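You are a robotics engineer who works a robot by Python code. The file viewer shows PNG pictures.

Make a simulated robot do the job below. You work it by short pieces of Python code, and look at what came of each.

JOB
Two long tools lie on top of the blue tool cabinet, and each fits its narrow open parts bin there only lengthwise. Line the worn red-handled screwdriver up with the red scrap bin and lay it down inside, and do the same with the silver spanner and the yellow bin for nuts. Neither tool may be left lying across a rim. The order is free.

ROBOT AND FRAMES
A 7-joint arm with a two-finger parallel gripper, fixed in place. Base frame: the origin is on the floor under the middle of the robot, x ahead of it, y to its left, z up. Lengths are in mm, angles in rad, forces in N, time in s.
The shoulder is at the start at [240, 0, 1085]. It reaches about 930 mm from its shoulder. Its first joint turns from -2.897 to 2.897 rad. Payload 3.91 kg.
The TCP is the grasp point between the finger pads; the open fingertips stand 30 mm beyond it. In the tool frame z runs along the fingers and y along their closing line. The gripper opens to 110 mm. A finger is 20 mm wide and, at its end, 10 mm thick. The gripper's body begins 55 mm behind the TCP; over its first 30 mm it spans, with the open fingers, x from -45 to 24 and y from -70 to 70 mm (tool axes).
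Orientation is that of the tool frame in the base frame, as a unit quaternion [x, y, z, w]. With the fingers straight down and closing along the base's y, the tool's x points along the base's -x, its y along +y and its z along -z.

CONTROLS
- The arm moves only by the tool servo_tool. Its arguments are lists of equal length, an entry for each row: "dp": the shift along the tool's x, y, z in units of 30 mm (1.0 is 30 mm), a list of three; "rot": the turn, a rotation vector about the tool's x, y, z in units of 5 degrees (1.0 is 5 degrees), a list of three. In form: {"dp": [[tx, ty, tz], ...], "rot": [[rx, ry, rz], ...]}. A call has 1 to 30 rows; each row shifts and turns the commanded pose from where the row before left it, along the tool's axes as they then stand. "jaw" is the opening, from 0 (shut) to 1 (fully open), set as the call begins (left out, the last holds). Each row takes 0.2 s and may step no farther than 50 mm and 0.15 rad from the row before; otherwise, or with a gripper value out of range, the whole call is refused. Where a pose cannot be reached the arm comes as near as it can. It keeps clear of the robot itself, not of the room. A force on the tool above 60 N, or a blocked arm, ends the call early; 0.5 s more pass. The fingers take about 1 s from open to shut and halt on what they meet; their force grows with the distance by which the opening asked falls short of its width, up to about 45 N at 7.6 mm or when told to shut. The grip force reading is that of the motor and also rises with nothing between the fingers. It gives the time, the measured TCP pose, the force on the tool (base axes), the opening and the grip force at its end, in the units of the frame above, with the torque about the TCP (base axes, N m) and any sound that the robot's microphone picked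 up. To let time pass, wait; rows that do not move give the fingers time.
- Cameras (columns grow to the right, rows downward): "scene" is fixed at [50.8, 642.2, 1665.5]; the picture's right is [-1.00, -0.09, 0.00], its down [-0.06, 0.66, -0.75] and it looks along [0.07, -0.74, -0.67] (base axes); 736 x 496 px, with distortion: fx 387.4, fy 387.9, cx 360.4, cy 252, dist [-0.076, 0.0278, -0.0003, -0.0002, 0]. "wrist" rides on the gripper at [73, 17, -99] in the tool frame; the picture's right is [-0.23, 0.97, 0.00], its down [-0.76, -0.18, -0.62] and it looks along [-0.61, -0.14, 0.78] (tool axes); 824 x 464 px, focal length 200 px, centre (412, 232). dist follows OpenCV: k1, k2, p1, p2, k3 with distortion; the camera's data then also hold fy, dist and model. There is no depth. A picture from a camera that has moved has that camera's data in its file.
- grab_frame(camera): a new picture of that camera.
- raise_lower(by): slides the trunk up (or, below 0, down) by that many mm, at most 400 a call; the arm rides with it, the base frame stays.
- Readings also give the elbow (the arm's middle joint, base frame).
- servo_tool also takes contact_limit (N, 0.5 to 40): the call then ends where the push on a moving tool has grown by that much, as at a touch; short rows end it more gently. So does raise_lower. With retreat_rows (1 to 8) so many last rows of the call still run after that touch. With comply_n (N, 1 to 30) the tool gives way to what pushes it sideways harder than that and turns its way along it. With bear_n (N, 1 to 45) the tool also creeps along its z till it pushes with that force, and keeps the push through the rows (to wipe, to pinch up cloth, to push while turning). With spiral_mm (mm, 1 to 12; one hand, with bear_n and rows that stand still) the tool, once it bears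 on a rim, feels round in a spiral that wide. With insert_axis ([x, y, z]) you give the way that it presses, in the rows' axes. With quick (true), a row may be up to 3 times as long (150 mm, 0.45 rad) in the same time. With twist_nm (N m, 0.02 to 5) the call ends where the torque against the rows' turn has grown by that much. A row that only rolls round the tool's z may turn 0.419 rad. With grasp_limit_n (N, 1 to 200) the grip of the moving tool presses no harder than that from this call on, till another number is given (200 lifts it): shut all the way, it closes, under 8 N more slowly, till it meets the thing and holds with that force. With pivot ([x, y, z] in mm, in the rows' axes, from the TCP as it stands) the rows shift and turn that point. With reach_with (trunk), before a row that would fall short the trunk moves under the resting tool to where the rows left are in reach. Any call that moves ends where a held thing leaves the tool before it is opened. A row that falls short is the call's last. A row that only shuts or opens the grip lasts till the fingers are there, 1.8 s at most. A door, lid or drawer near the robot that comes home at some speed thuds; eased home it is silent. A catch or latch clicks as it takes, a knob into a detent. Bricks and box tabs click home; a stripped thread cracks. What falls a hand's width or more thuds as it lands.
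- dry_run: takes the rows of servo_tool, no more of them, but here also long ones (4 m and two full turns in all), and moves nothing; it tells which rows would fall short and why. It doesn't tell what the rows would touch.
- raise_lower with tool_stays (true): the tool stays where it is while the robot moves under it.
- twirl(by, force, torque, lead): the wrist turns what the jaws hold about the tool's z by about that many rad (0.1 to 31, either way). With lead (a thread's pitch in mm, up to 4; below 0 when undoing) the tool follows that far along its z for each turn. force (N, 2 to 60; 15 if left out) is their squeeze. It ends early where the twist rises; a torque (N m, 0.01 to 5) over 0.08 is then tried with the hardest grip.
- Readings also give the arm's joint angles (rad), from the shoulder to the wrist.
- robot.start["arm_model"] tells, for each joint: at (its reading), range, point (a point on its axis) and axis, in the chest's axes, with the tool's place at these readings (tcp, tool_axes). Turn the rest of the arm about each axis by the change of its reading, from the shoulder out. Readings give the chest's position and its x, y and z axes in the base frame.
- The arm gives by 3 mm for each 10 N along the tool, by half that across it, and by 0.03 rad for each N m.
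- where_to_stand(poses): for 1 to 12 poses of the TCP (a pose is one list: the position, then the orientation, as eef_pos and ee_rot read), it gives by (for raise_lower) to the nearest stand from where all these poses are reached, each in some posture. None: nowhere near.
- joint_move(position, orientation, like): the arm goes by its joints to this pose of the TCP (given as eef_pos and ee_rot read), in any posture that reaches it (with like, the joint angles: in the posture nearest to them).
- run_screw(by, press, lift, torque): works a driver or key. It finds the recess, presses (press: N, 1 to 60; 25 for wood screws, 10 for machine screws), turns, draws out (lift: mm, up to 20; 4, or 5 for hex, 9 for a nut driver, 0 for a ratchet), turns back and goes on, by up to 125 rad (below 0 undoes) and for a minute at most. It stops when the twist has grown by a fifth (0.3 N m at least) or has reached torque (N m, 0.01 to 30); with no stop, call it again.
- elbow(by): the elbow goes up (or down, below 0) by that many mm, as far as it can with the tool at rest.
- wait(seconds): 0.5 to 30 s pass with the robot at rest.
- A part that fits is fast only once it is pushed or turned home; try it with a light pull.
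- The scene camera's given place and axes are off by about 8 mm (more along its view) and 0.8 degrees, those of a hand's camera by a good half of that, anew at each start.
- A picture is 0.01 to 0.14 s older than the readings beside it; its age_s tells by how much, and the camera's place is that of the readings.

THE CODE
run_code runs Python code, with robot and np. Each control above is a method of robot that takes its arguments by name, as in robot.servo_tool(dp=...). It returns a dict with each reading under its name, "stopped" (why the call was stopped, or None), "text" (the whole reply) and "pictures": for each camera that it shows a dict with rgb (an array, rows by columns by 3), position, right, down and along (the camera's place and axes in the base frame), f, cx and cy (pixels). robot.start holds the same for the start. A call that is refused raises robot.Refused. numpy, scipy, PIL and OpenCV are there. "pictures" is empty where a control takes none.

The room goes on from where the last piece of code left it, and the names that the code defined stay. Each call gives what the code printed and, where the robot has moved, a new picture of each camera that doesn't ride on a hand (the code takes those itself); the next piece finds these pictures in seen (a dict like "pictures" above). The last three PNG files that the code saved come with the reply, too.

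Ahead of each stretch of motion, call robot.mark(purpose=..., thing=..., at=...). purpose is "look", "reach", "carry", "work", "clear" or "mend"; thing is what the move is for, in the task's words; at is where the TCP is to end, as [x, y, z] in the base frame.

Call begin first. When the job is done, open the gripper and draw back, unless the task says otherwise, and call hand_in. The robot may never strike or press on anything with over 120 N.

Request:
begin()

```text
The code runs in /workdir/runs/start0.
clock: 0.0
eef_pos: [498.8, -244.6, 1146.1]
ee_rot: [-0.001, 1.0, 0.0, 0.0]
wrist_force: [-0.3, -0.3, 0.0]
torque: [0.04, -0.01, 0.04]
opening: 110.0
gripper_force: 0.0
joint angles: [-0.321, 1.866, 0.988, 2.011, 1.023, 1.932, 1.258]
elbow: [571.0, 79.5, 1205.5]
trunk travel left (down, up): [-600.0, 83.0]
chest position: [139.9, 0.3, 1084.7]
chest axes: [[1.0, 0.0004, 0.0], [-0.0004, 1.0, 0.0], [0.0, 0.0, 1.0]]
at 0 s; pictures: scene
```

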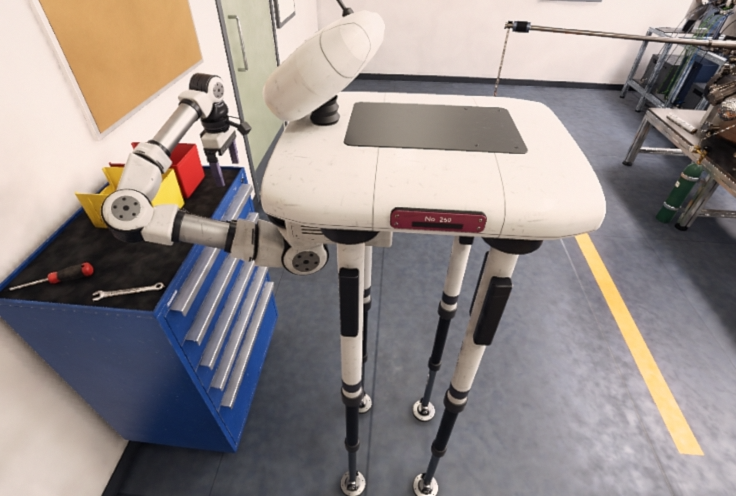

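```python
from PIL import Image
import cv2
print({k:(v if k not in('pictures',) else None) for k,v in robot.start.items()})
r=robot.grab_frame(camera='scene'); S0=r['pictures']['scene']
print({k:v for k,v in S0.items() if k!='rgb'})
r=robot.grab_frame(camera='wrist'); W0=r['pictures']['wrist']
print({k:v for k,v in W0.items() if k!='rgb'})
Image.fromarray(S0['rgb']).crop((0,60,300,340)).resize((1200,1120),Image.LANCZOS).save('s0.png')
Image.fromarray(W0['rgb']).resize((1648,928),Image.LANCZOS).save('w0.png')
```

```text
{'stopped': None, 'text': 'clock: 0.0\neef_pos: [498.8, -244.6, 1146.1]\nee_rot: [-0.001, 1.0, 0.0, 0.0]\nwrist_force: [-0.3, -0.3, 0.0]\ntorque: [0.04, -0.01, 0.04]\nopening: 110.0\ngripper_force: 0.0\njoint angles: [-0.321, 1.866, 0.988, 2.011, 1.023, 1.932, 1.258]\nelbow: [571.0, 79.5, 1205.5]\ntrunk travel left (down, up): [-600.0, 83.0]\nchest position: [139.9, 0.3, 1084.7]\nchest axes: [[1.0, 0.0004, 0.0], [-0.0004, 1.0, 0.0], [0.0, 0.0, 1.0]]', 'clock': 0.0, 'eef_pos': [498.8, -244.6, 1146.1], 'ee_rot': [-0.001, 1.0, 0.0, 0.0], 'wrist_force': [-0.3, -0.3, 0.0], 'torque': [0.04, -0.01, 0.04], 'opening': 110.0, 'gripper_force': 0.0, 'joint angles': [-0.321, 1.866, 0.988, 2.011, 1.023, 1.932, 1.258], 'elbow': [571.0, 79.5, 1205.5], 'trunk travel left (down, up)': [-600.0, 83.0], 'chest position': [139.9, 0.3, 1084.7], 'chest axes': [[1.0, 0.0004, 0.0], [-0.0004, 1.0, 0.0], [0.0, 0.0, 1.0]], 'pictures': None, 'arm_model': {'at': [-0.32044, 1.86541, 0.98786, 2.01149, 1.02364, 1.93138, 1.25891], 'range': [[-2.86234, 2.86234], [-1.15192, 2.16421], [-2.56563, 2.56563], [0.03491, 2.56563], [-2.86234, 2.86234], [-2.00713, 2.00713], [-3.00197, 3.00197]], 'point': [[100.0, 0.0, 100.0], [100.0, 0.0, 0.0], [198.1, 32.5, 31.4], [430.9, 78.8, 123.1], [428.5, -26.9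, 180.9], [358.3, -245.0, 267.2], [358.3, -245.0, 197.2]], 'axis': [[0.0, 0.0, -1.0], [0.3149, -0.9491, 0.0], [0.9082, 0.3014, 0.2903], [0.4034, -0.4462, -0.7989], [-0.2868, -0.8907, 0.3527], [0.9519, -0.3063, 0.0005], [0.0005, 0.0001, -1.0]], 'slides': [False, False, False, False, False, False, False], 'tcp': [358.4, -244.9, 62.2], 'tool_axes': [[-1.0, -0.0006, -0.0005], [-0.0006, 1.0, 0.0001], [0.0005, 0.0001, -1.0]]}}
{'position': array([  50.8,  642.2, 1665.5]), 'right': array([-0.9955, -0.0946,  0.    ]), 'down': array([-0.063 ,  0.6626, -0.7463]), 'along': array([ 0.0706, -0.743 , -0.6656]), 'f': 387.4, 'cx': 360.4, 'cy': 252.0, 'fy': 387.9, 'dist': array([-0.076 ,  0.0278, -0.0003, -0.0002,  0.    ]), 'model': 'radial', 'age_s': 0.065}
{'position': array([ 425.6, -228.4, 1245.9]), 'right': array([ 2.262e-01,  9.741e-01, -1.000e-04]), 'down': array([ 0.7602, -0.1764,  0.6254]), 'along': array([ 0.6091, -0.1416, -0.7804]), 'f': 199.8, 'cx': 412.0, 'cy': 232.0, 'age_s': 0.049}
at 0 s; pictures: s0.png, w0.png
```

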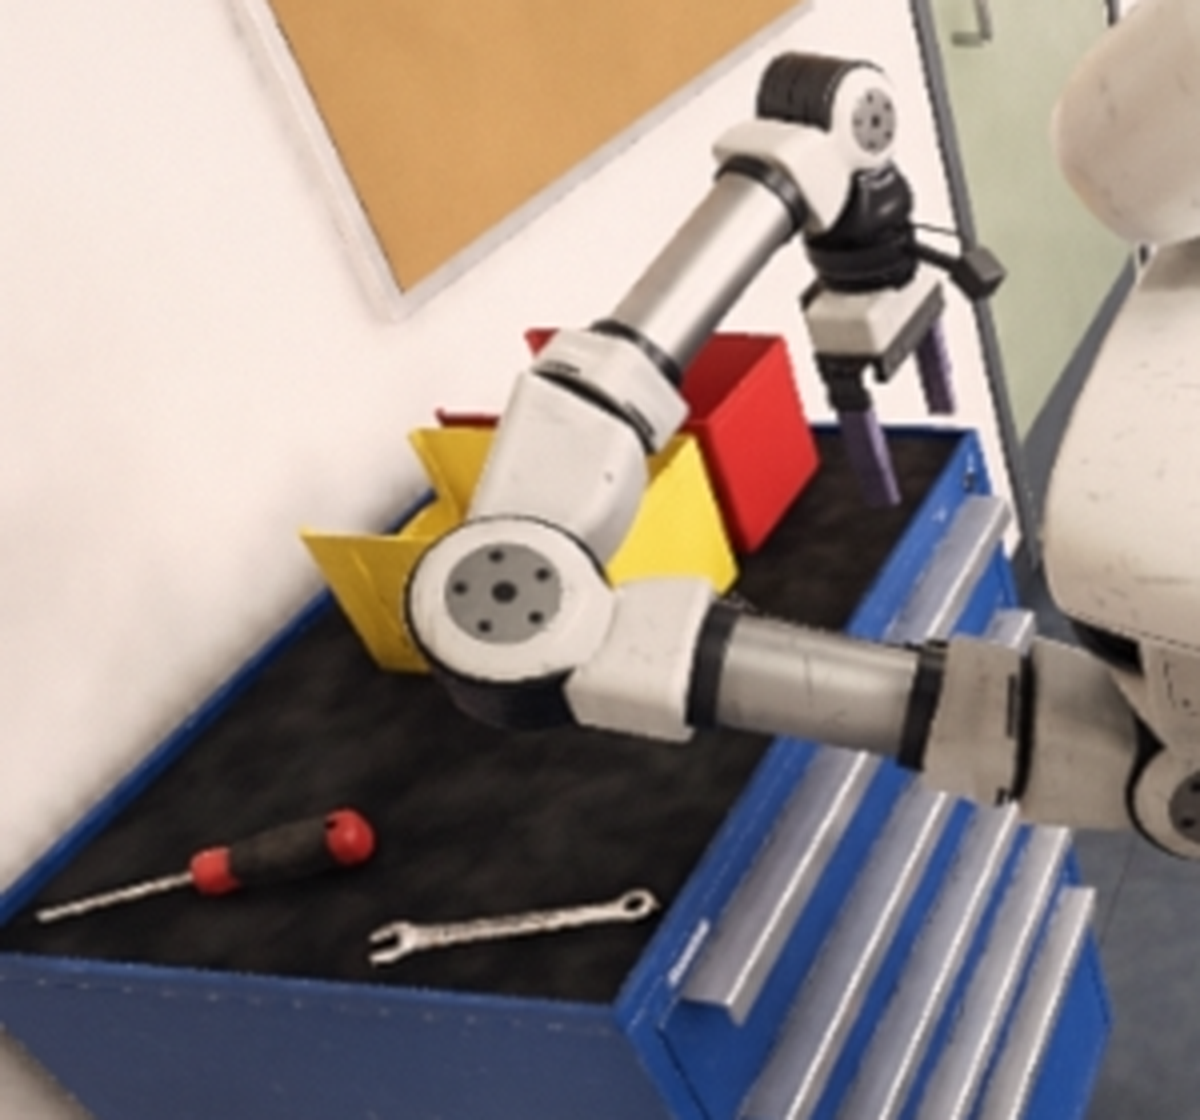

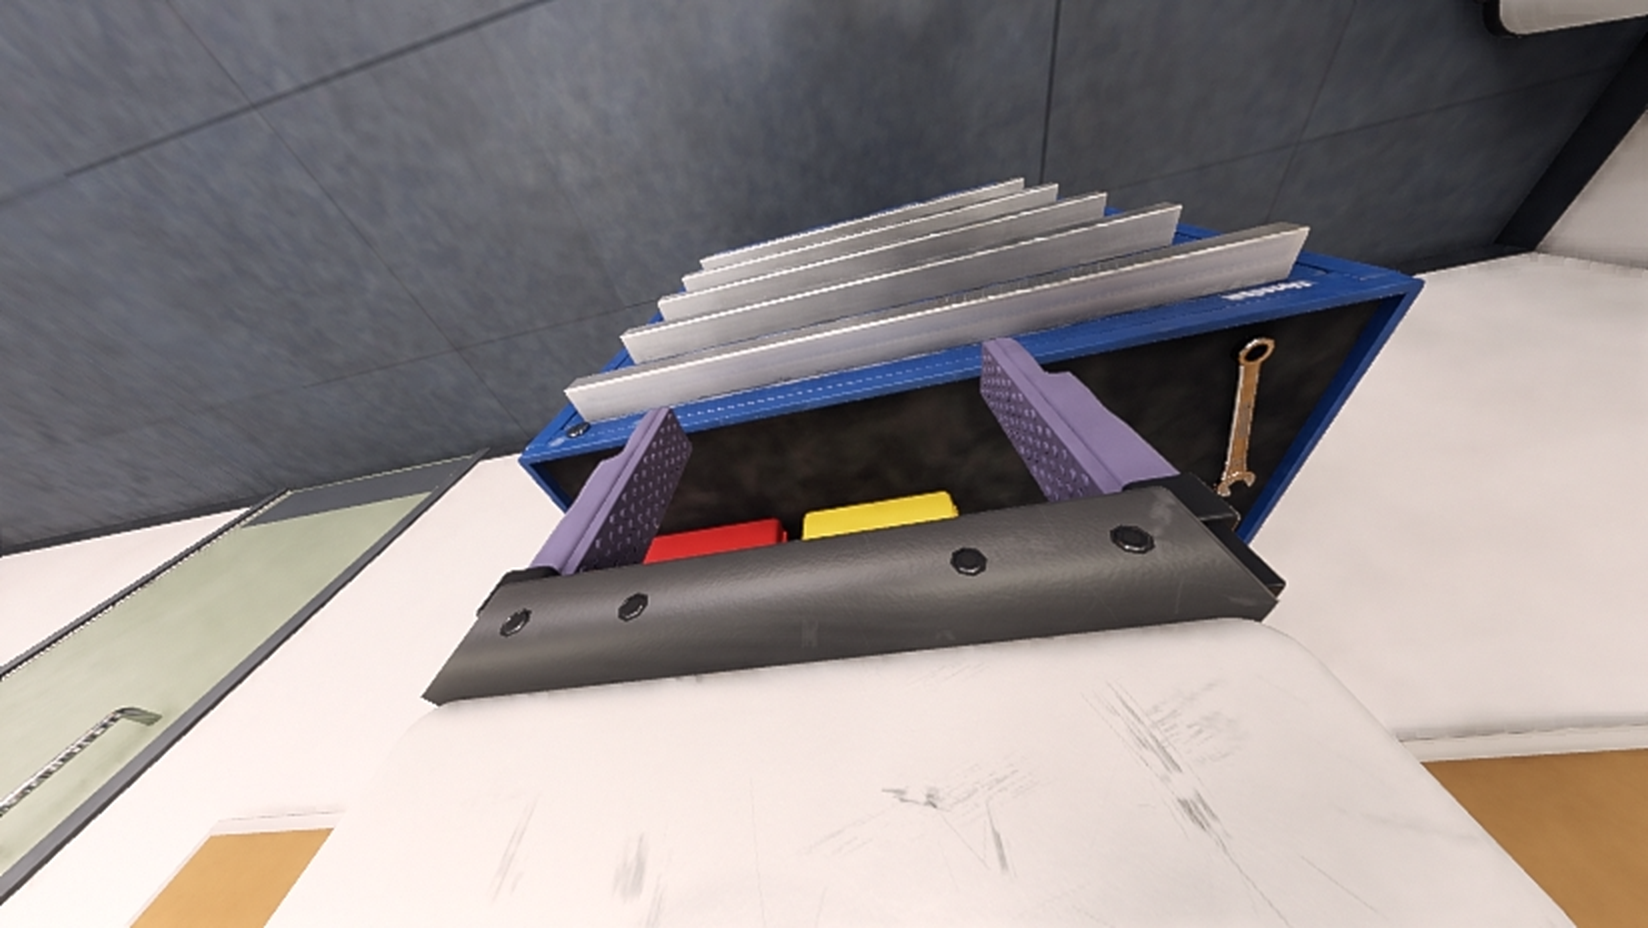

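```python
from scipy.spatial.transform import Rotation as Rot
def ray(c,u,v):
    if 'dist' in c:
        K=np.array([[c['f'],0,c['cx']],[0,c.get('fy',c['f']),c['cy']],[0,0,1]])
        x,y=cv2.undistortPoints(np.array([[[u,v]]],float),K,np.array(c['dist']))[0,0]
    else: x,y=(u-c['cx'])/c['f'],(v-c['cy'])/c['f']
    d=np.array(c['right'])*x+np.array(c['down'])*y+np.array(c['along'])
    return np.array(c['position'],float),d/np.linalg.norm(d)
def proj(c,P):
    P=np.atleast_2d(np.array(P,float))-c['position']
    X=np.stack([P@c['right'],P@c['down'],P@c['along']],1)
    K=np.array([[c['f'],0,c['cx']],[0,c.get('fy',c['f']),c['cy']],[0,0,1]])
    return cv2.projectPoints(X,np.zeros(3),np.zeros(3),K,np.array(c.get('dist',np.zeros(5)),float))[0][:,0]
def tri(*obs):
    A=np.zeros((3,3));b=np.zeros(3);rs=[]
    for c,u,v in obs:
        o,d=ray(c,u,v);M=np.eye(3)-np.outer(d,d);A+=M;b+=M@o;rs.append((o,M))
    P=np.linalg.solve(A,b)
    return P.round(1),[round(float(np.linalg.norm(M@(P-o))),1) for o,M in rs]
def onz(c,u,v,z):
    o,d=ray(c,u,v);return (o+d*(z-o[2])/d[2]).round(1)
s=lambda u,v:(S0,(u+.5)/4-.5,(v+.5)/4-.5+60)
w=lambda u,v:(W0,(u+.5)/2-.5,(v+.5)/2-.5)
print('ring',tri(s(637,905),w(1257,351)))
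print('jaw',tri(s(395,943),w(1237,482)))
print('cornerL',tri(s(617,1008),w(1422,283)))
print('cornerR',tri(s(975,430),w(520,459)))
print('yellow bot',tri(s(738,582),w(805,515)))
print('red bot',tri(s(748,553),w(778,519)))
def crop(c,box,k,name):
    im=Image.fromarray(c['rgb']).crop(box);im.resize((im.width*k,im.height*k),Image.BICUBIC).save(name)
crop(S0,(60,125,220,245),8,'a.png');crop(S0,(0,245,180,325),8,'b.png');crop(W0,(560,120,730,290),6,'c.png')
```

```text
ring (array([608.1,  45.1, 974.8]), [1.7, 1.7])
jaw (array([750. ,  87.4, 969.4]), [1.8, 1.8])
cornerL (array([579.6, 125.8, 976.5]), [1.5, 1.5])
cornerR (array([ 562.2, -501.4, 1000.6]), [4.2, 4.2])
yellow bot (array([ 709.9, -314.7,  960.7]), [1.5, 1.5])
red bot (array([ 707.9, -341.8,  967.6]), [5.3, 5.3])
at 0 s; pictures: a.png, b.png, c.png
```

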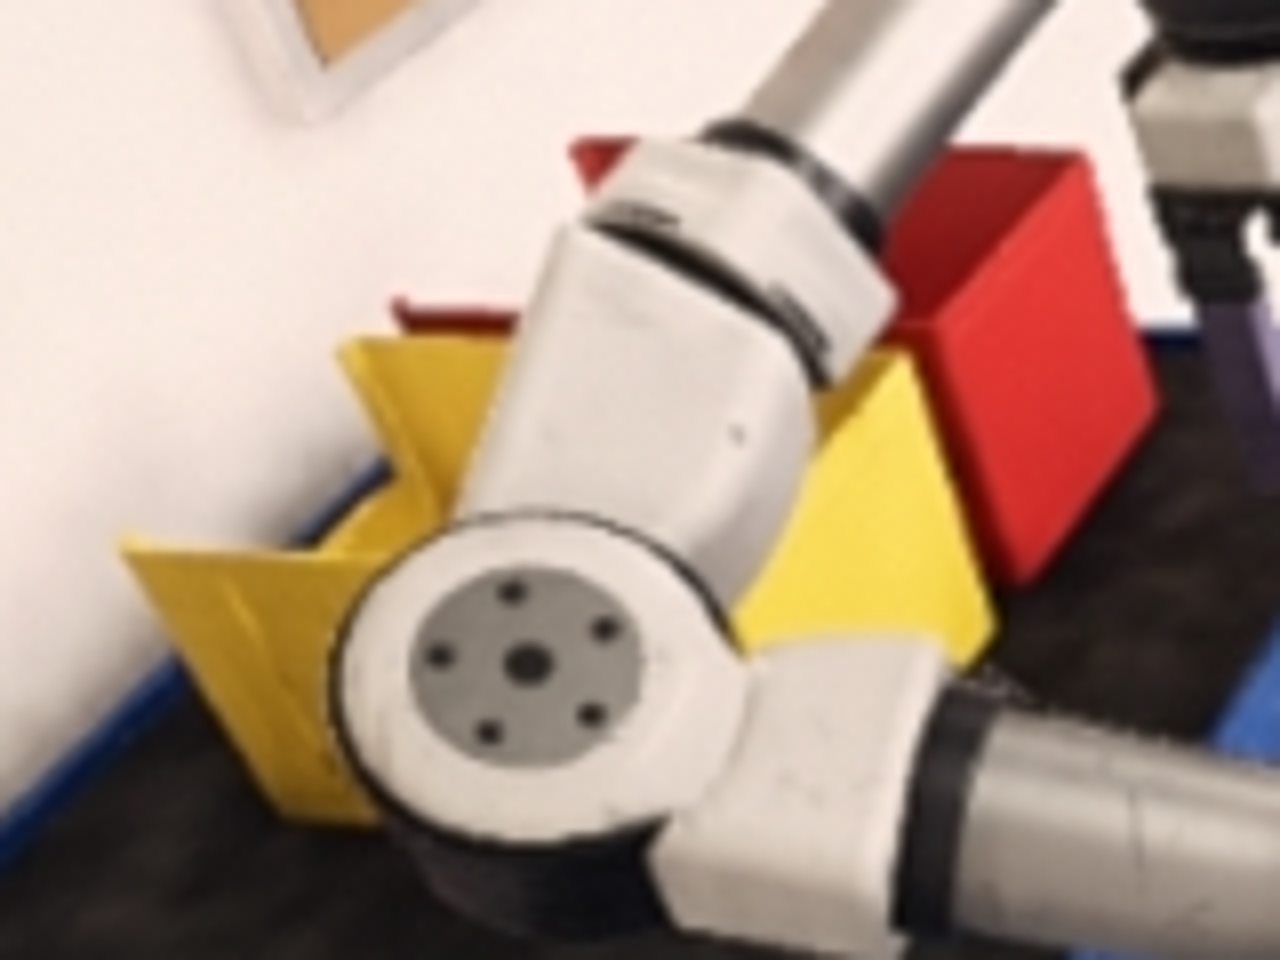

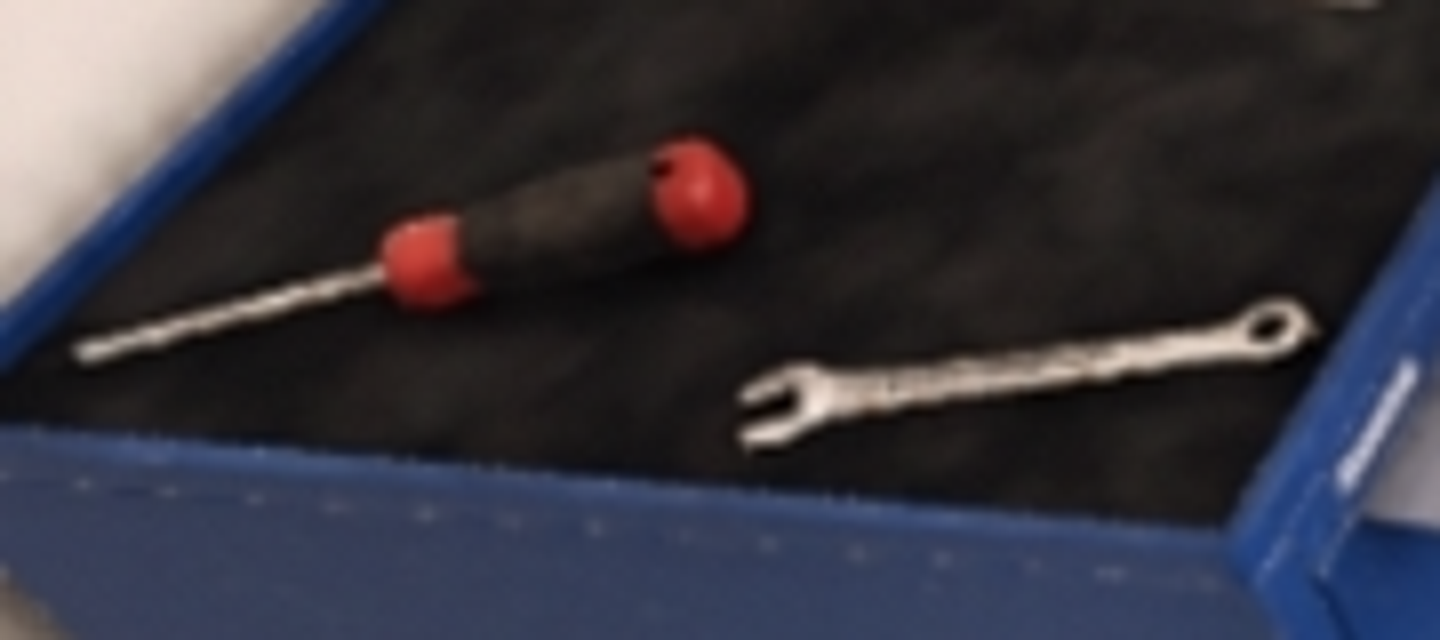

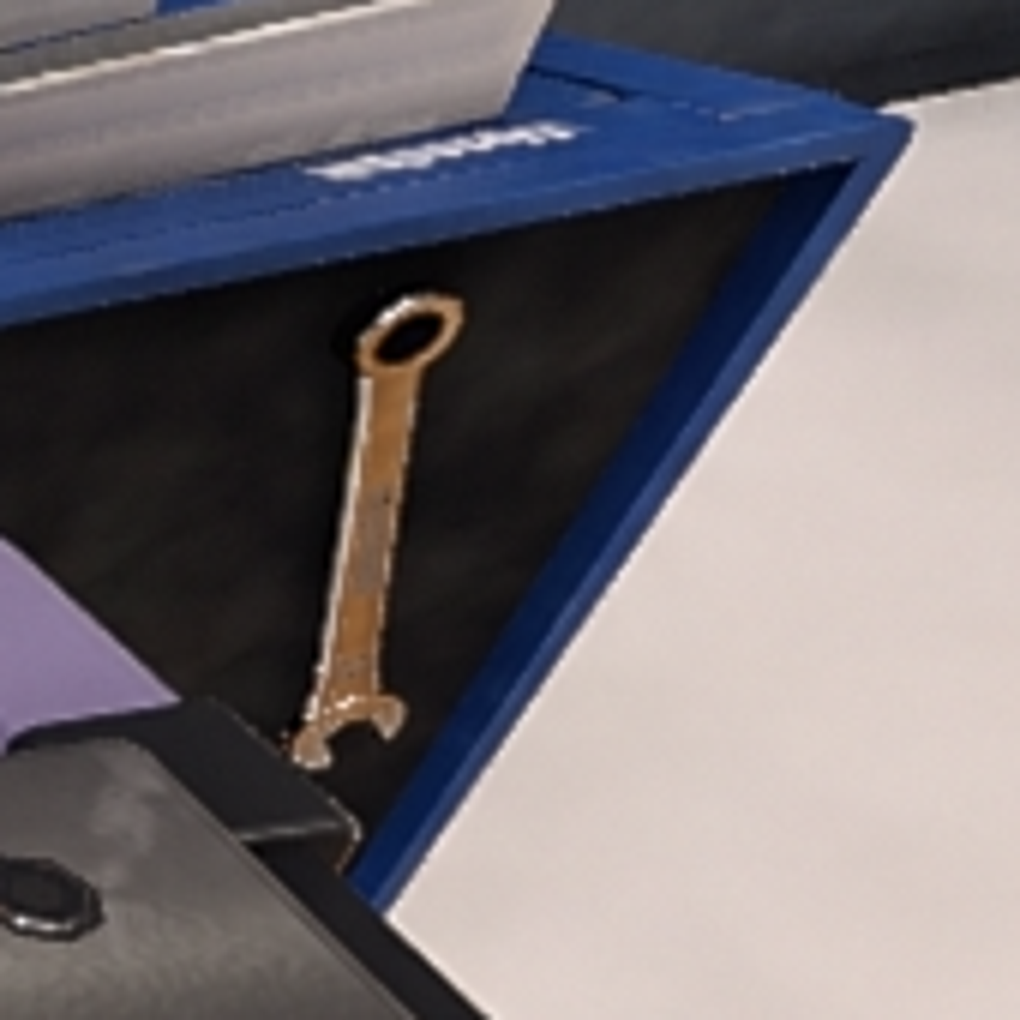

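```python
a=lambda u,v:(S0,(u+.5)/8-.5+60,(v+.5)/8-.5+125)
b=lambda u,v:(S0,(u+.5)/8-.5,(v+.5)/8-.5+245)
for z in (960,968,976):
    print('z',z)
    for n,p in dict(redFR=(1158,405),redFL=(1022,590),yelFR=(997,632),yelBL=(283,820)).items(): print(n,onz(*a(*p),z))
for z in (1080,1090,1100,1110,1120):
    print('z',z)
    print({n:onz(*a(*p),z)[:2] for n,p in dict(redFR=(1085,152),redFL=(935,325),redBR=(572,143),redBL=(395,303),yelFR=(903,352),yelBR=(340,345),yelBL=(122,545)).items()})
print('sd tip',onz(*b(78,355),972),'neck',onz(*b(385,272),980),'butt',onz(*b(748,185),984))
print('sp',onz(*b(740,420),971),onz(*b(1312,318),971))
print('back rim',onz(*s(0,910),980),onz(*s(430,490),980))
```

```text
z 960
redFR [ 721.3 -503.4  960. ]
redFL [ 719.1 -355.7  960. ]
yelFR [ 716.3 -325.7  960. ]
yelBL [ 942.2 -182.1  960. ]
z 968
redFR [ 713.7 -490.4  968. ]
redFL [ 711.5 -344.4  968. ]
yelFR [ 708.7 -314.7  968. ]
yelBL [ 932.1 -172.8  968. ]
z 976
redFR [ 706.1 -477.4  976. ]
redFL [ 704.  -333.1  976. ]
yelFR [ 701.2 -303.7  976. ]
yelBL [ 922.  -163.4  976. ]
z 1080
{'redFR': array([ 723.7, -508.3]), 'redFL': array([ 720.8, -360.5]), 'redBR': array([ 958.1, -503.3]), 'redBL': array([ 953.5, -362.7]), 'yelFR': array([ 723.9, -339.4]), 'yelBR': array([ 956.1, -329.2]), 'yelBL': array([ 950.7, -187.4])}
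z 1090
{'redFR': array([ 712.2, -488.7]), 'redFL': array([ 709.4, -343.3]), 'redBR': array([ 942.6, -483.7]), 'redBL': array([ 938.1, -345.5]), 'yelFR': array([ 712.4, -322.6]), 'yelBR': array([ 940.6, -312.6]), 'yelBL': array([ 935.4, -173.2])}
z 1100
{'redFR': array([ 700.8, -469. ]), 'redFL': array([ 697.9, -326.2]), 'redBR': array([ 927.1, -464.1]), 'redBL': array([ 922.7, -328.4]), 'yelFR': array([ 700.9, -305.9]), 'yelBR': array([ 925.2, -296. ]), 'yelBL': array([ 920. , -159.1])}
z 1110
{'redFR': array([ 689.3, -449.4]), 'redFL': array([ 686.5, -309.1]), 'redBR': array([ 911.6, -444.6]), 'redBL': array([ 907.3, -311.2]), 'yelFR': array([ 689.4, -289.1]), 'yelBR': array([ 909.7, -279.4]), 'yelBL': array([ 904.6, -144.9])}
z 1120
{'redFR': array([ 677.8, -429.7]), 'redFL': array([ 675., -292.]), 'redBR': array([ 896.1, -425. ]), 'redBL': array([ 891.9, -294. ]), 'yelFR': array([ 677.9, -272.3]), 'yelBR': array([ 894.2, -262.8]), 'yelBL': array([ 889.3, -130.7])}
sd tip [996.6  92.5 972. ] neck [911.5  54.8 980. ] butt [810.6   8.6 984. ]
sp [763.7  94.5 971. ] [603.9  34.7 971. ]
back rim [1015.9   95.7  980. ] [1030.4 -401.1  980. ]
at 0 s; pictures: none, as the robot has not moved
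```

```python
P0=np.array(robot.start['eef_pos']);R0=Rot.from_quat(robot.start['ee_rot']).as_matrix()
def toolray(u,v):
    o,d=ray(*w(u,v));return R0.T@(o-P0),R0.T@d
for n,p in dict(railTL=(423,697),railTR=(1278,600),railBR=(1168,488),railBL=(500,588),whiteR=(1265,622),whiteR2=(1330,670),whiteR3=(1578,927),whiteL=(430,712),whiteL2=(385,755),carR=(1240,515),carR0=(1190,474),carR2=(1285,585),carL=(505,572),tipR=(1012,338),tipRi=(982,342),tipL=(650,410),tipLi=(672,408)).items():
    o,d=toolray(*p)
    print(n,[(o+d*(x-o[0])/d[0]).round(1).tolist() for x in (10,18,24,30)])
imgs=[robot.grab_frame(camera='scene')['pictures']['scene']['rgb'].astype(float) for i in range(6)]
S0['rgb']=np.mean(imgs,0).astype(np.uint8)
crop(S0,(180,95,270,195),11,'a.png')
crop(W0,(480,150,700,370),5,'b.png')
crop(W0,(170,190,390,410),5,'c.png')
```

```text
railTL [[10.0, -77.8, -67.8], [18.0, -65.9, -71.8], [24.0, -56.9, -74.9], [30.0, -48.0, -77.9]]
railTR [[10.0, 67.0, -67.9], [18.0, 60.6, -71.9], [24.0, 55.7, -75.0], [30.0, 50.9, -78.0]]
railBR [[10.0, 67.2, -44.5], [18.0, 60.7, -51.5], [24.0, 55.9, -56.8], [30.0, 51.1, -62.0]]
railBL [[10.0, -78.5, -43.5], [18.0, -66.5, -50.6], [24.0, -57.5, -56.0], [30.0, -48.5, -61.3]]
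whiteR [[10.0, 63.2, -70.7], [18.0, 57.3, -74.4], [24.0, 52.8, -77.2], [30.0, 48.4, -79.9]]
whiteR2 [[10.0, 65.3, -77.3], [18.0, 59.1, -80.1], [24.0, 54.4, -82.3], [30.0, 49.8, -84.4]]
whiteR3 [[10.0, 65.3, -97.9], [18.0, 59.1, -98.2], [24.0, 54.5, -98.3], [30.0, 49.8, -98.5]]
whiteL [[10.0, -73.4, -70.7], [18.0, -62.1, -74.4], [24.0, -53.5, -77.2], [30.0, -45.0, -79.9]]
whiteL2 [[10.0, -76.9, -77.2], [18.0, -65.0, -80.1], [24.0, -56.2, -82.2], [30.0, -47.3, -84.4]]
carR [[10.0, 73.1, -52.8], [18.0, 66.0, -58.7], [24.0, 60.6, -63.2], [30.0, 55.2, -67.7]]
carR0 [[10.0, 72.6, -41.9], [18.0, 65.4, -49.2], [24.0, 60.1, -54.7], [30.0, 54.8, -60.2]]
carR2 [[10.0, 69.5, -65.8], [18.0, 62.7, -70.1], [24.0, 57.7, -73.4], [30.0, 52.6, -76.6]]
carL [[10.0, -80.7, -38.5], [18.0, -68.4, -46.3], [24.0, -59.2, -52.1], [30.0, -50.0, -57.9]]
tipR [[10.0, 65.6, 30.2], [18.0, 59.3, 13.8], [24.0, 54.7, 1.4], [30.0, 50.0, -10.9]]
tipRi [[10.0, 56.4, 32.0], [18.0, 51.3, 15.3], [24.0, 47.5, 2.8], [30.0, 43.7, -9.7]]
tipL [[10.0, -68.3, 35.0], [18.0, -57.6, 18.0], [24.0, -49.6, 5.1], [30.0, -41.5, -7.7]]
tipLi [[10.0, -58.2, 32.7], [18.0, -48.8, 15.9], [24.0, -41.7, 3.3], [30.0, -34.6, -9.3]]
at 0 s; pictures: a.png, b.png, c.png
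```

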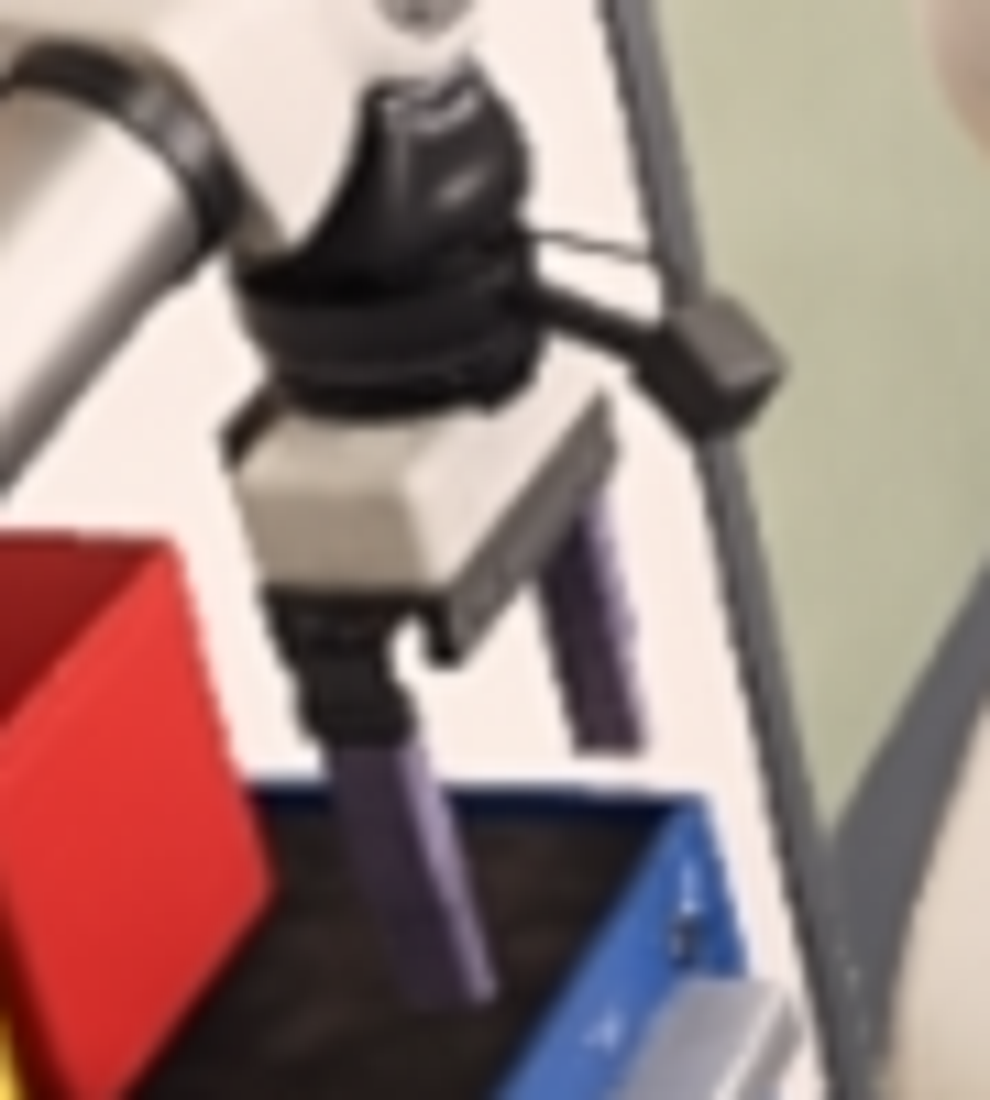

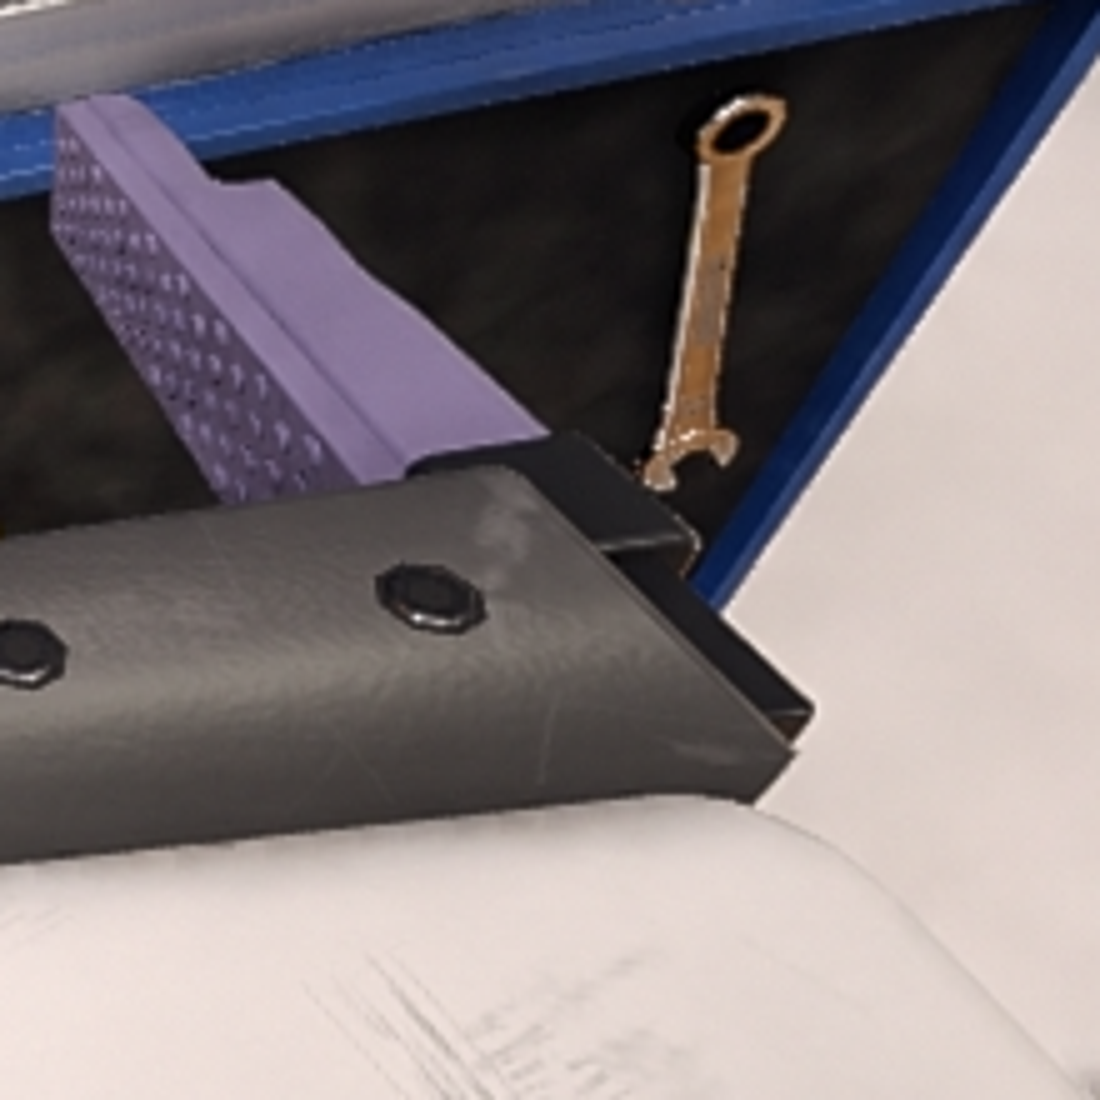

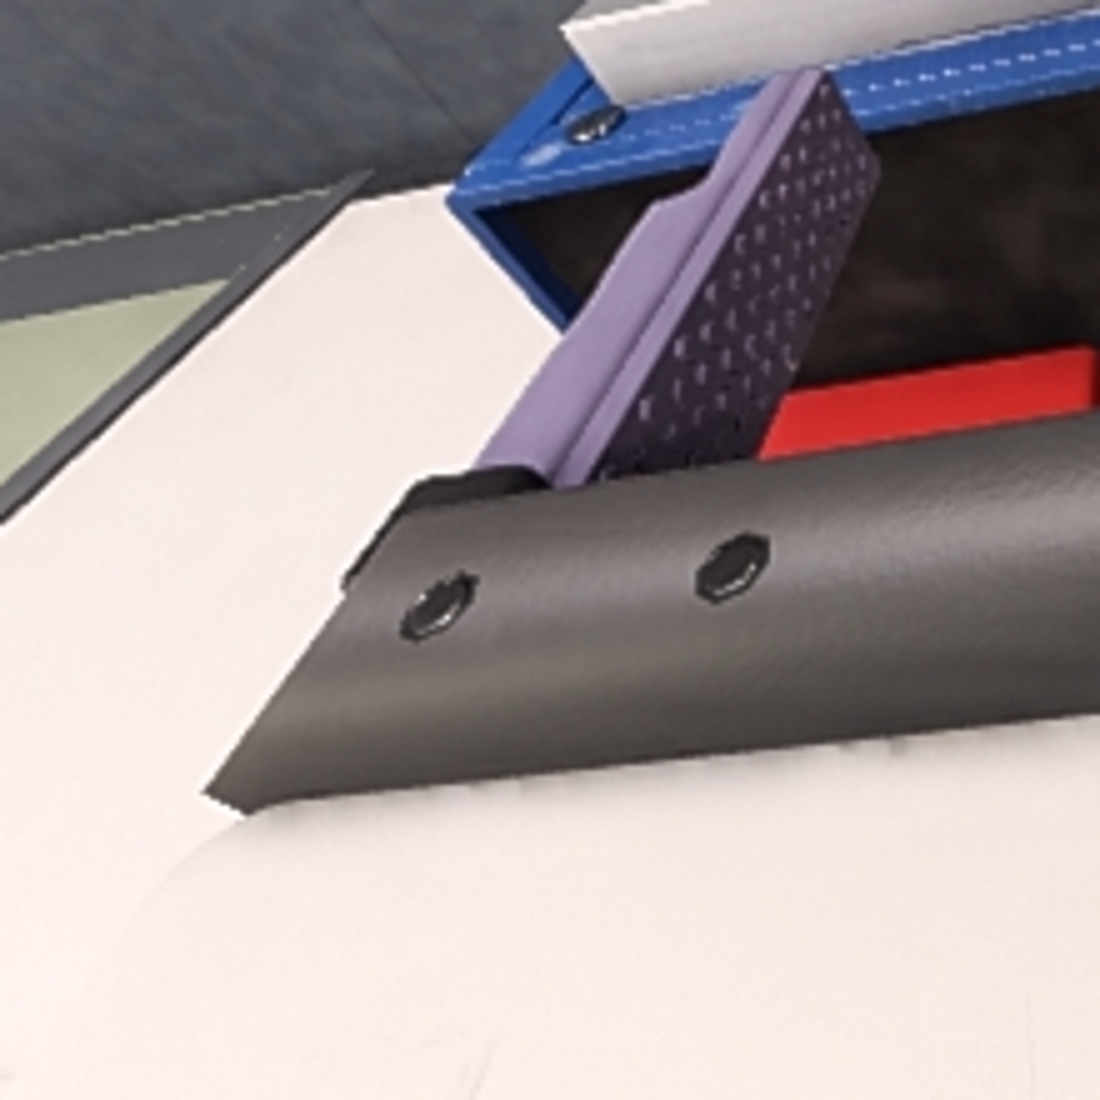

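```python
from scipy.interpolate import CubicSpline, PchipInterpolator
from scipy.spatial.transform import Slerp
RD=Rot.from_quat([0,1,0,0])
def ori(yaw,pitch=0,roll=0):
    # pitch>0: fingers lean forward (away from the robot)
    return Rot.from_euler('z',yaw,degrees=True)*Rot.from_euler('y',-pitch,degrees=True)*Rot.from_euler('x',roll,degrees=True)*RD
last=robot.start
def cur(): return np.array(last['eef_pos'],float),Rot.from_quat(last['ee_rot'])
def rows_from(poses,start=None):
    p,R=start or cur();dp=[];rot=[]
    for q,Q in poses:
        dp.append((R.inv().apply(q-p)/30).tolist());rot.append(((R.inv()*Q).as_rotvec()/np.radians(5)).tolist());p,R=q,Q
    return dict(dp=dp,rot=rot)
def path(way,n=None,step=32,start=None,ease=True):
    p,R=start or cur()
    P=np.array([p]+[np.array(x[0],float) for x in way]);Rs=Rot.concatenate([R]+[x[1] for x in way])
    seg=np.maximum(np.linalg.norm(np.diff(P,axis=0),axis=1),[ (Rs[i].inv()*Rs[i+1]).magnitude()*300 for i in range(len(way))])
    t=np.r_[0,np.cumsum(seg)];f=PchipInterpolator(t,P);sl=Slerp(t,Rs)
    n=n or max(2,int(np.ceil(t[-1]/step*1.3)))
    u=np.arange(1,n+1)/n
    if ease: u=0.4*u+0.6*(3*u**2-2*u**3)
    u=np.clip(u*t[-1],0,t[-1])
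    return [(f(x),sl(x)) for x in u]
def show(r):
    print({k:r.get(k) for k in('stopped','clock','eef_pos','ee_rot','wrist_force','torque','opening','gripper_force','joint angles','elbow','chest position')})
def go(way,n=None,step=32,ease=True,**kw):
    global last
    last=robot.servo_tool(**rows_from(path(way,n,step,ease=ease)),**kw);print(last['text']);return last
def snap(cam,n=4):
    cs=[robot.grab_frame(camera=cam)['pictures'][cam] for i in range(n)]
    c=dict(cs[-1]);c['rgb']=np.mean([x['rgb'].astype(float) for x in cs],0).round().astype(np.uint8);c['tcp']=cur();return c
pl=lambda p,R:list(map(float,p))+R.as_quat().tolist()
for n,ps in dict(span=[pl([684,65,1000],ori(20))],yel=[pl([822,-245,1150],ori(0)),pl([822,-245,1003],ori(0))],sd=[pl([880,40,1100],ori(24)),pl([880,40,1003],ori(24))],red=[pl([805,-415,1150],ori(0)),pl([805,-415,1003],ori(0))]).items():
    print(n,robot.where_to_stand(poses=ps)['text'])
way=[([684,65,1080],ori(20)),([684,65,1000],ori(20)),([700,20,1140],ori(15)),([822,-245,1150],ori(0)),([822,-245,1003],ori(0)),([822,-245,1150],ori(0)),([880,40,1100],ori(24)),([880,40,1003],ori(24)),([860,0,1150],ori(20)),([805,-415,1150],ori(0)),([805,-415,1003],ori(0))]
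print(robot.dry_run(**rows_from([(np.array(p,float),R) for p,R in way]))['text'])
```

```text
span by: 0.0
yel by: 0.0
sd by: 0.0
red by: None
would fall short: row 10, 11 (row 10: the arm is stretched; short by 67.0 mm and 0.052 rad; another posture of the arm reaches the last pose; with reach_with the robot looks for a place from which the rows are in reach)
at 0 s; pictures: scene
```

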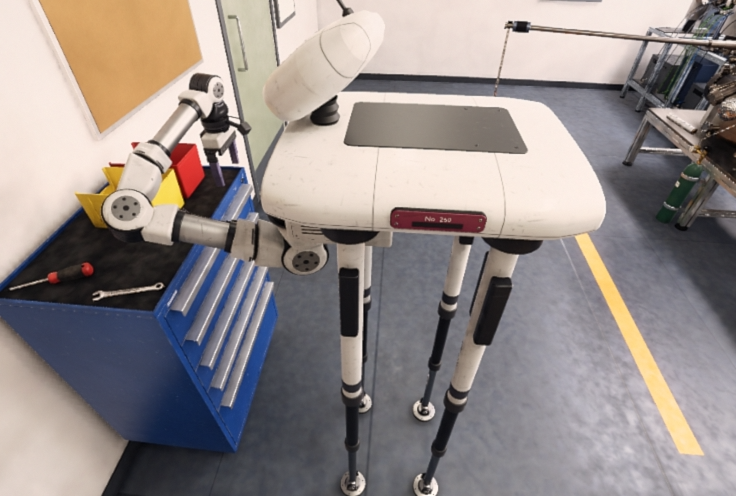

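```python
W0=snap('wrist');S0=snap('scene',8)
robot.mark(purpose='reach',thing='silver spanner',at=[684,65,1000])
go([([640,10,1125],ori(17)),([684,65,1075],ori(20))],jaw=0.42)
W1=snap('wrist');S1=snap('scene',8)
crop(W1,(0,0,824,464),2,'a.png');crop(S1,(0,60,300,340),4,'b.png')
```

```text
clock: 3.7
eef_pos: [683.9, 64.6, 1075.3]
ee_rot: [-0.17, 0.985, -0.002, -0.002]
wrist_force: [-0.3, 0.3, -0.3]
torque: [0.02, -0.02, 0.02]
opening: 46.3
gripper_force: 0.0
joint angles: [-1.117, 1.831, 1.246, 1.847, 1.218, 1.798, 1.984]
elbow: [421.7, 295.1, 1187.3]
joints allow a turn about the tool's z of: [1.047, -2.094]
trunk travel left (down, up): [-600.0, 83.0]
chest position: [139.8, -0.2, 1083.6]
chest axes: [[1.0, 0.0, 0.0001], [0.0, 1.0, 0.0], [-0.0001, 0.0, 1.0]]
at 4 s; pictures: scene, a.png, b.png
```

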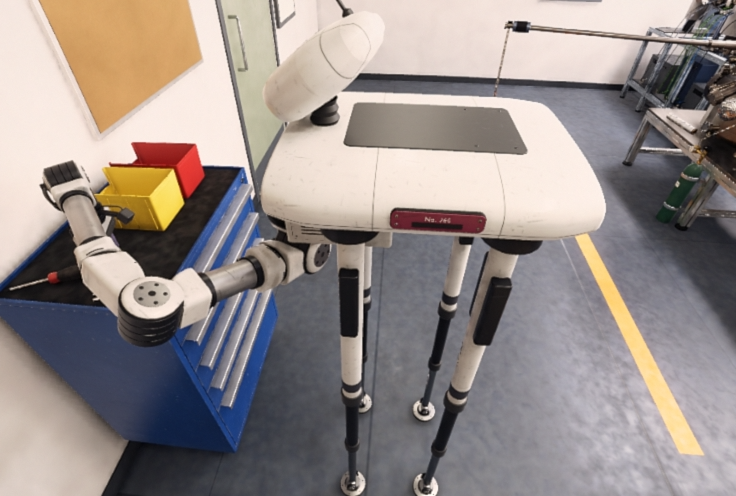

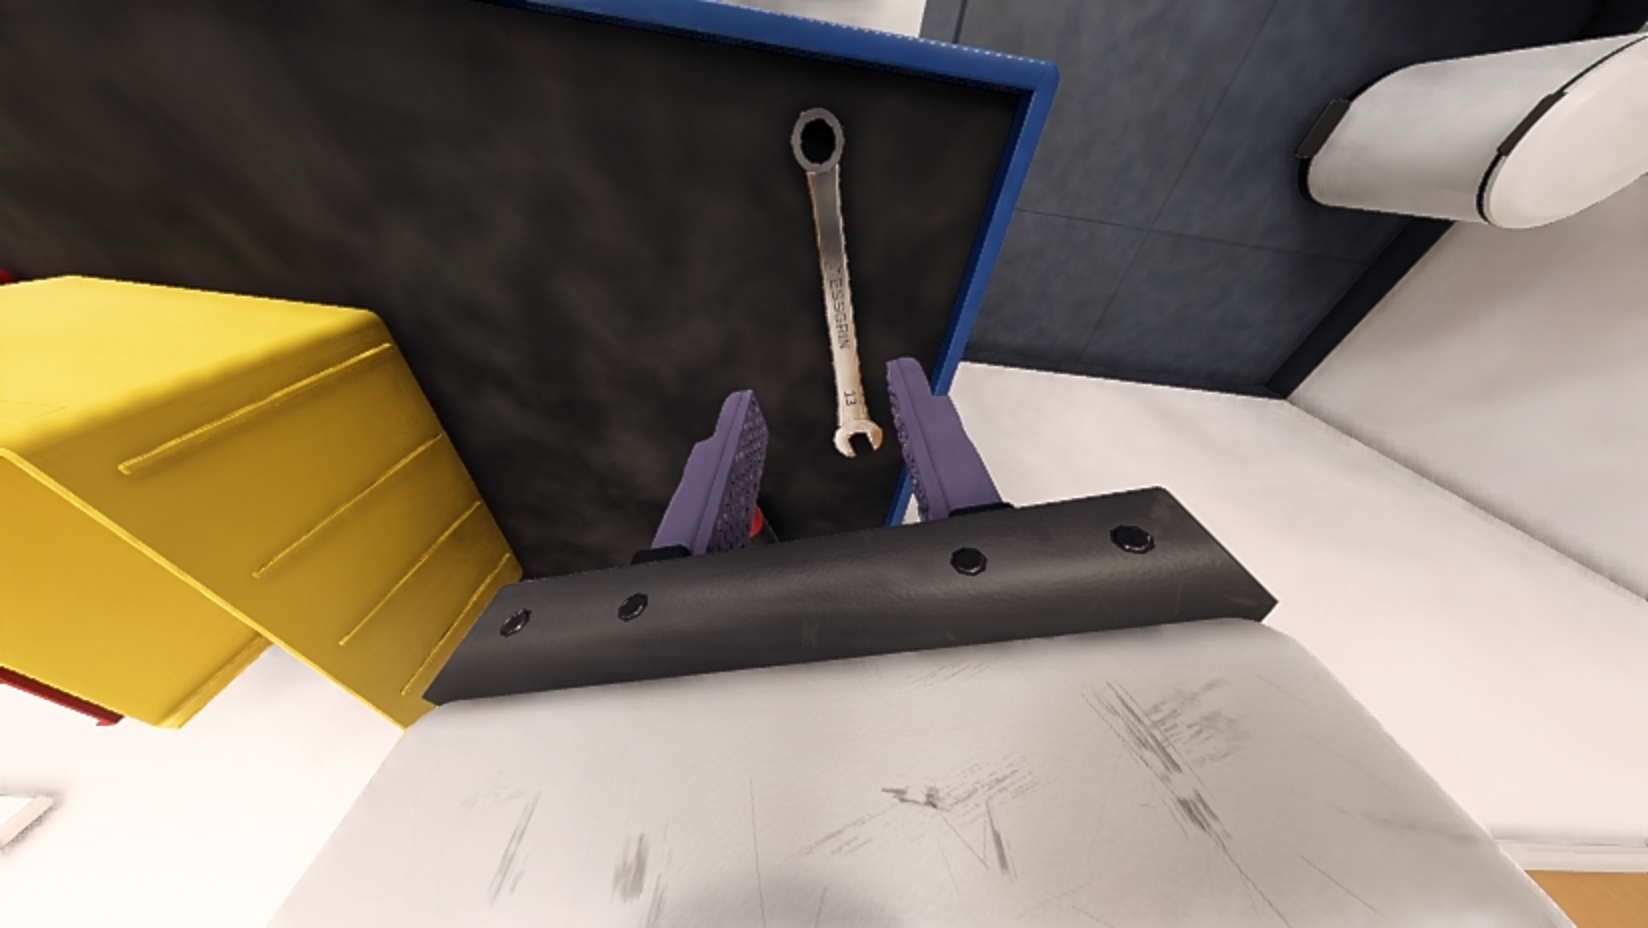

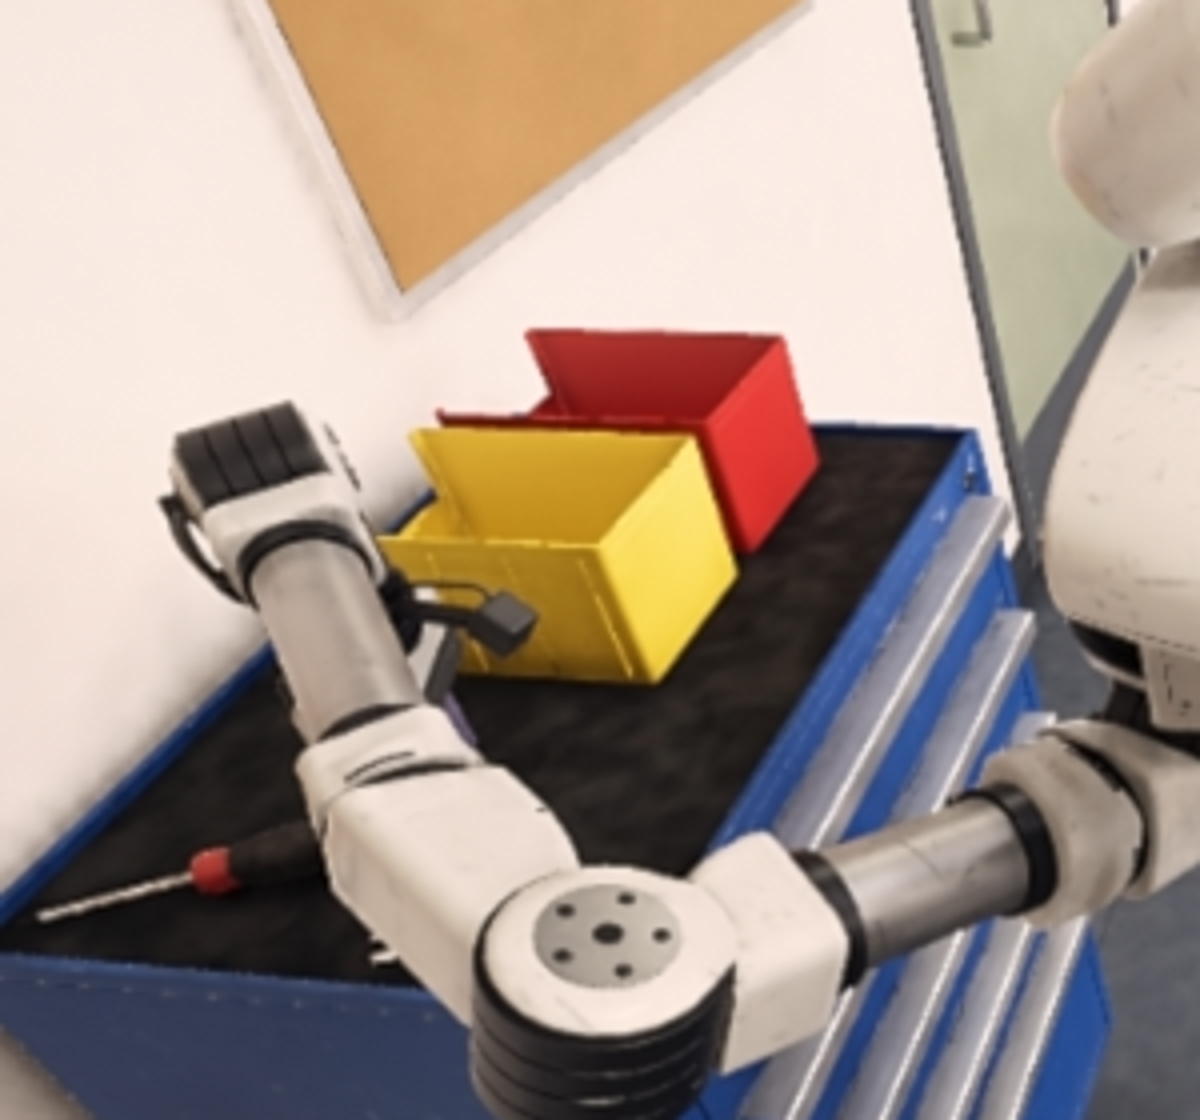

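```python
from PIL import ImageDraw
def tiles(items,name,h=20,k=10,cols=4,gain=1.0):
    # items: (label,cam,u,v)
    n=len(items);rows=(n+cols-1)//cols;T=2*h*k
    out=Image.new('RGB',(cols*T,rows*T))
    for i,(lab,c,u,v) in enumerate(items):
        M=np.array([[1/k,0,u-h],[0,1/k,v-h]])
        im=cv2.warpAffine(c['rgb'],M,(T,T),flags=cv2.INTER_CUBIC|cv2.WARP_INVERSE_MAP)
        im=(255*(im/255.)**(1/gain)).astype(np.uint8)
        im=Image.fromarray(im);d=ImageDraw.Draw(im);m=T//2
        for s_ in(-1,1):
            d.line([(m+s_*6,m),(m+s_*22,m)],fill=(0,255,0));d.line([(m,m+s_*6),(m,m+s_*22)],fill=(0,255,0))
        d.text((4,4),lab,fill=(0,255,255));d.rectangle([0,0,T-1,T-1],outline=(255,255,255))
        out.paste(im,((i%cols)*T,(i//cols)*T))
    out.save(name)
h2=lambda u,v:((u+.5)/2-.5,(v+.5)/2-.5)
s4=lambda u,v:((u+.5)/4-.5,(v+.5)/4-.5+60)
C=dict(S0=S0,S1=S1,W0=W0,W1=W1)
O={'ring':{'S0':b(1273,325)[1:],'W0':(560+410/6-.4,120+337/6-.4),'W1':h2(817.5,140)},
'jawA':{'S0':b(742,398)[1:],'W0':(560+320/6-.4,120+768/6-.4),'W1':h2(853,457)},
'jawB':{'S0':b(742,442)[1:],'W0':(560+388/6-.4,120+740/6-.4),'W1':h2(876,449)},
'cinL':{'S0':b(1225,528)[1:],'W0':(560+862/6-.4,120+160/6-.4),'W1':h2(1035,91)},
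'yFLb':{'S1':s4(655,683),'W0':h2(947,492),'W1':h2(374,311)},
'yFRb':{'S1':s4(738,577),'W0':h2(804,514),'W1':h2(70,276)},
'yFLt':{'S1':s4(600,548),'W1':h2(6,449)},
'yBLt':{'S0':s4(302,532),'W1':h2(405,729)},
'yBRt':{'S1':s4(412,430),'W1':h2(172,727)},
'rBLt':{'S1':s4(438,412),'W1':h2(110,724)},
'rFLb':{'S1':s4(750,553),'W0':h2(778,519)},
'cinR':{'S1':s4(962,431),'W0':(170+472/5-.4,190+207/5-.4)},
}
it=[(n+' '+k,C[k],*uv) for n,o in O.items() for k,uv in o.items()]
tiles(it[:15],'a.png',h=14,k=11,cols=5);tiles(it[15:],'b.png',h=14,k=11,cols=5)
for n,o in O.items():
    print(n,tri(*[(C[k],*uv) for k,uv in o.items()]), tri(*[(C[k],*o[k]) for k in('W0','W1')]) if 'W0' in o and 'W1' in o else '')
crop(W1,(320,40,520,260),5,'c.png')
```

```text
ring (array([608.3,  47.4, 975.8]), [3.4, 3.2, 4.3]) (array([609.4,  50.6, 969. ]), [1.6, 1.6])
jawA (array([766.6,  87.5, 968.9]), [3.3, 2.6, 3.8]) (array([771.2,  91.3, 961.9]), [1.6, 1.6])
jawB (array([757.9, 102.5, 968.4]), [1.8, 1.5, 2.2]) (array([760.4, 104.9, 964.3]), [1.0, 1.0])
cinL (array([585.1, 125. , 976.1]), [2.2, 3.1, 3.7]) (array([586. , 130. , 969.6]), [1.7, 1.7])
yFLb (array([ 704.8, -172.4,  966.7]), [5.4, 2.0, 3.9]) (array([ 704.1, -172.6,  963.3]), [1.2, 1.2])
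yFRb (array([ 704.3, -313.1,  965.2]), [4.8, 2.0, 3.0]) (array([ 702.8, -313.9,  963.2]), [0.8, 0.8])
yFLt (array([ 708.1, -176.6, 1083.7]), [3.1, 3.1]) 
yBLt (array([ 964.1, -202.3, 1071. ]), [1.3, 1.3]) 
yBRt (array([ 955. , -334.3, 1079.6]), [2.2, 2.2]) 
rBLt (array([ 944.7, -357.4, 1082.8]), [2.8, 2.8]) 
rFLb (array([ 706.2, -341.2,  968.5]), [4.8, 4.8]) 
cinR (array([ 567.7, -493.5, 1003.7]), [6.8, 6.8])
at 4 s; pictures: a.png, b.png, c.png
```

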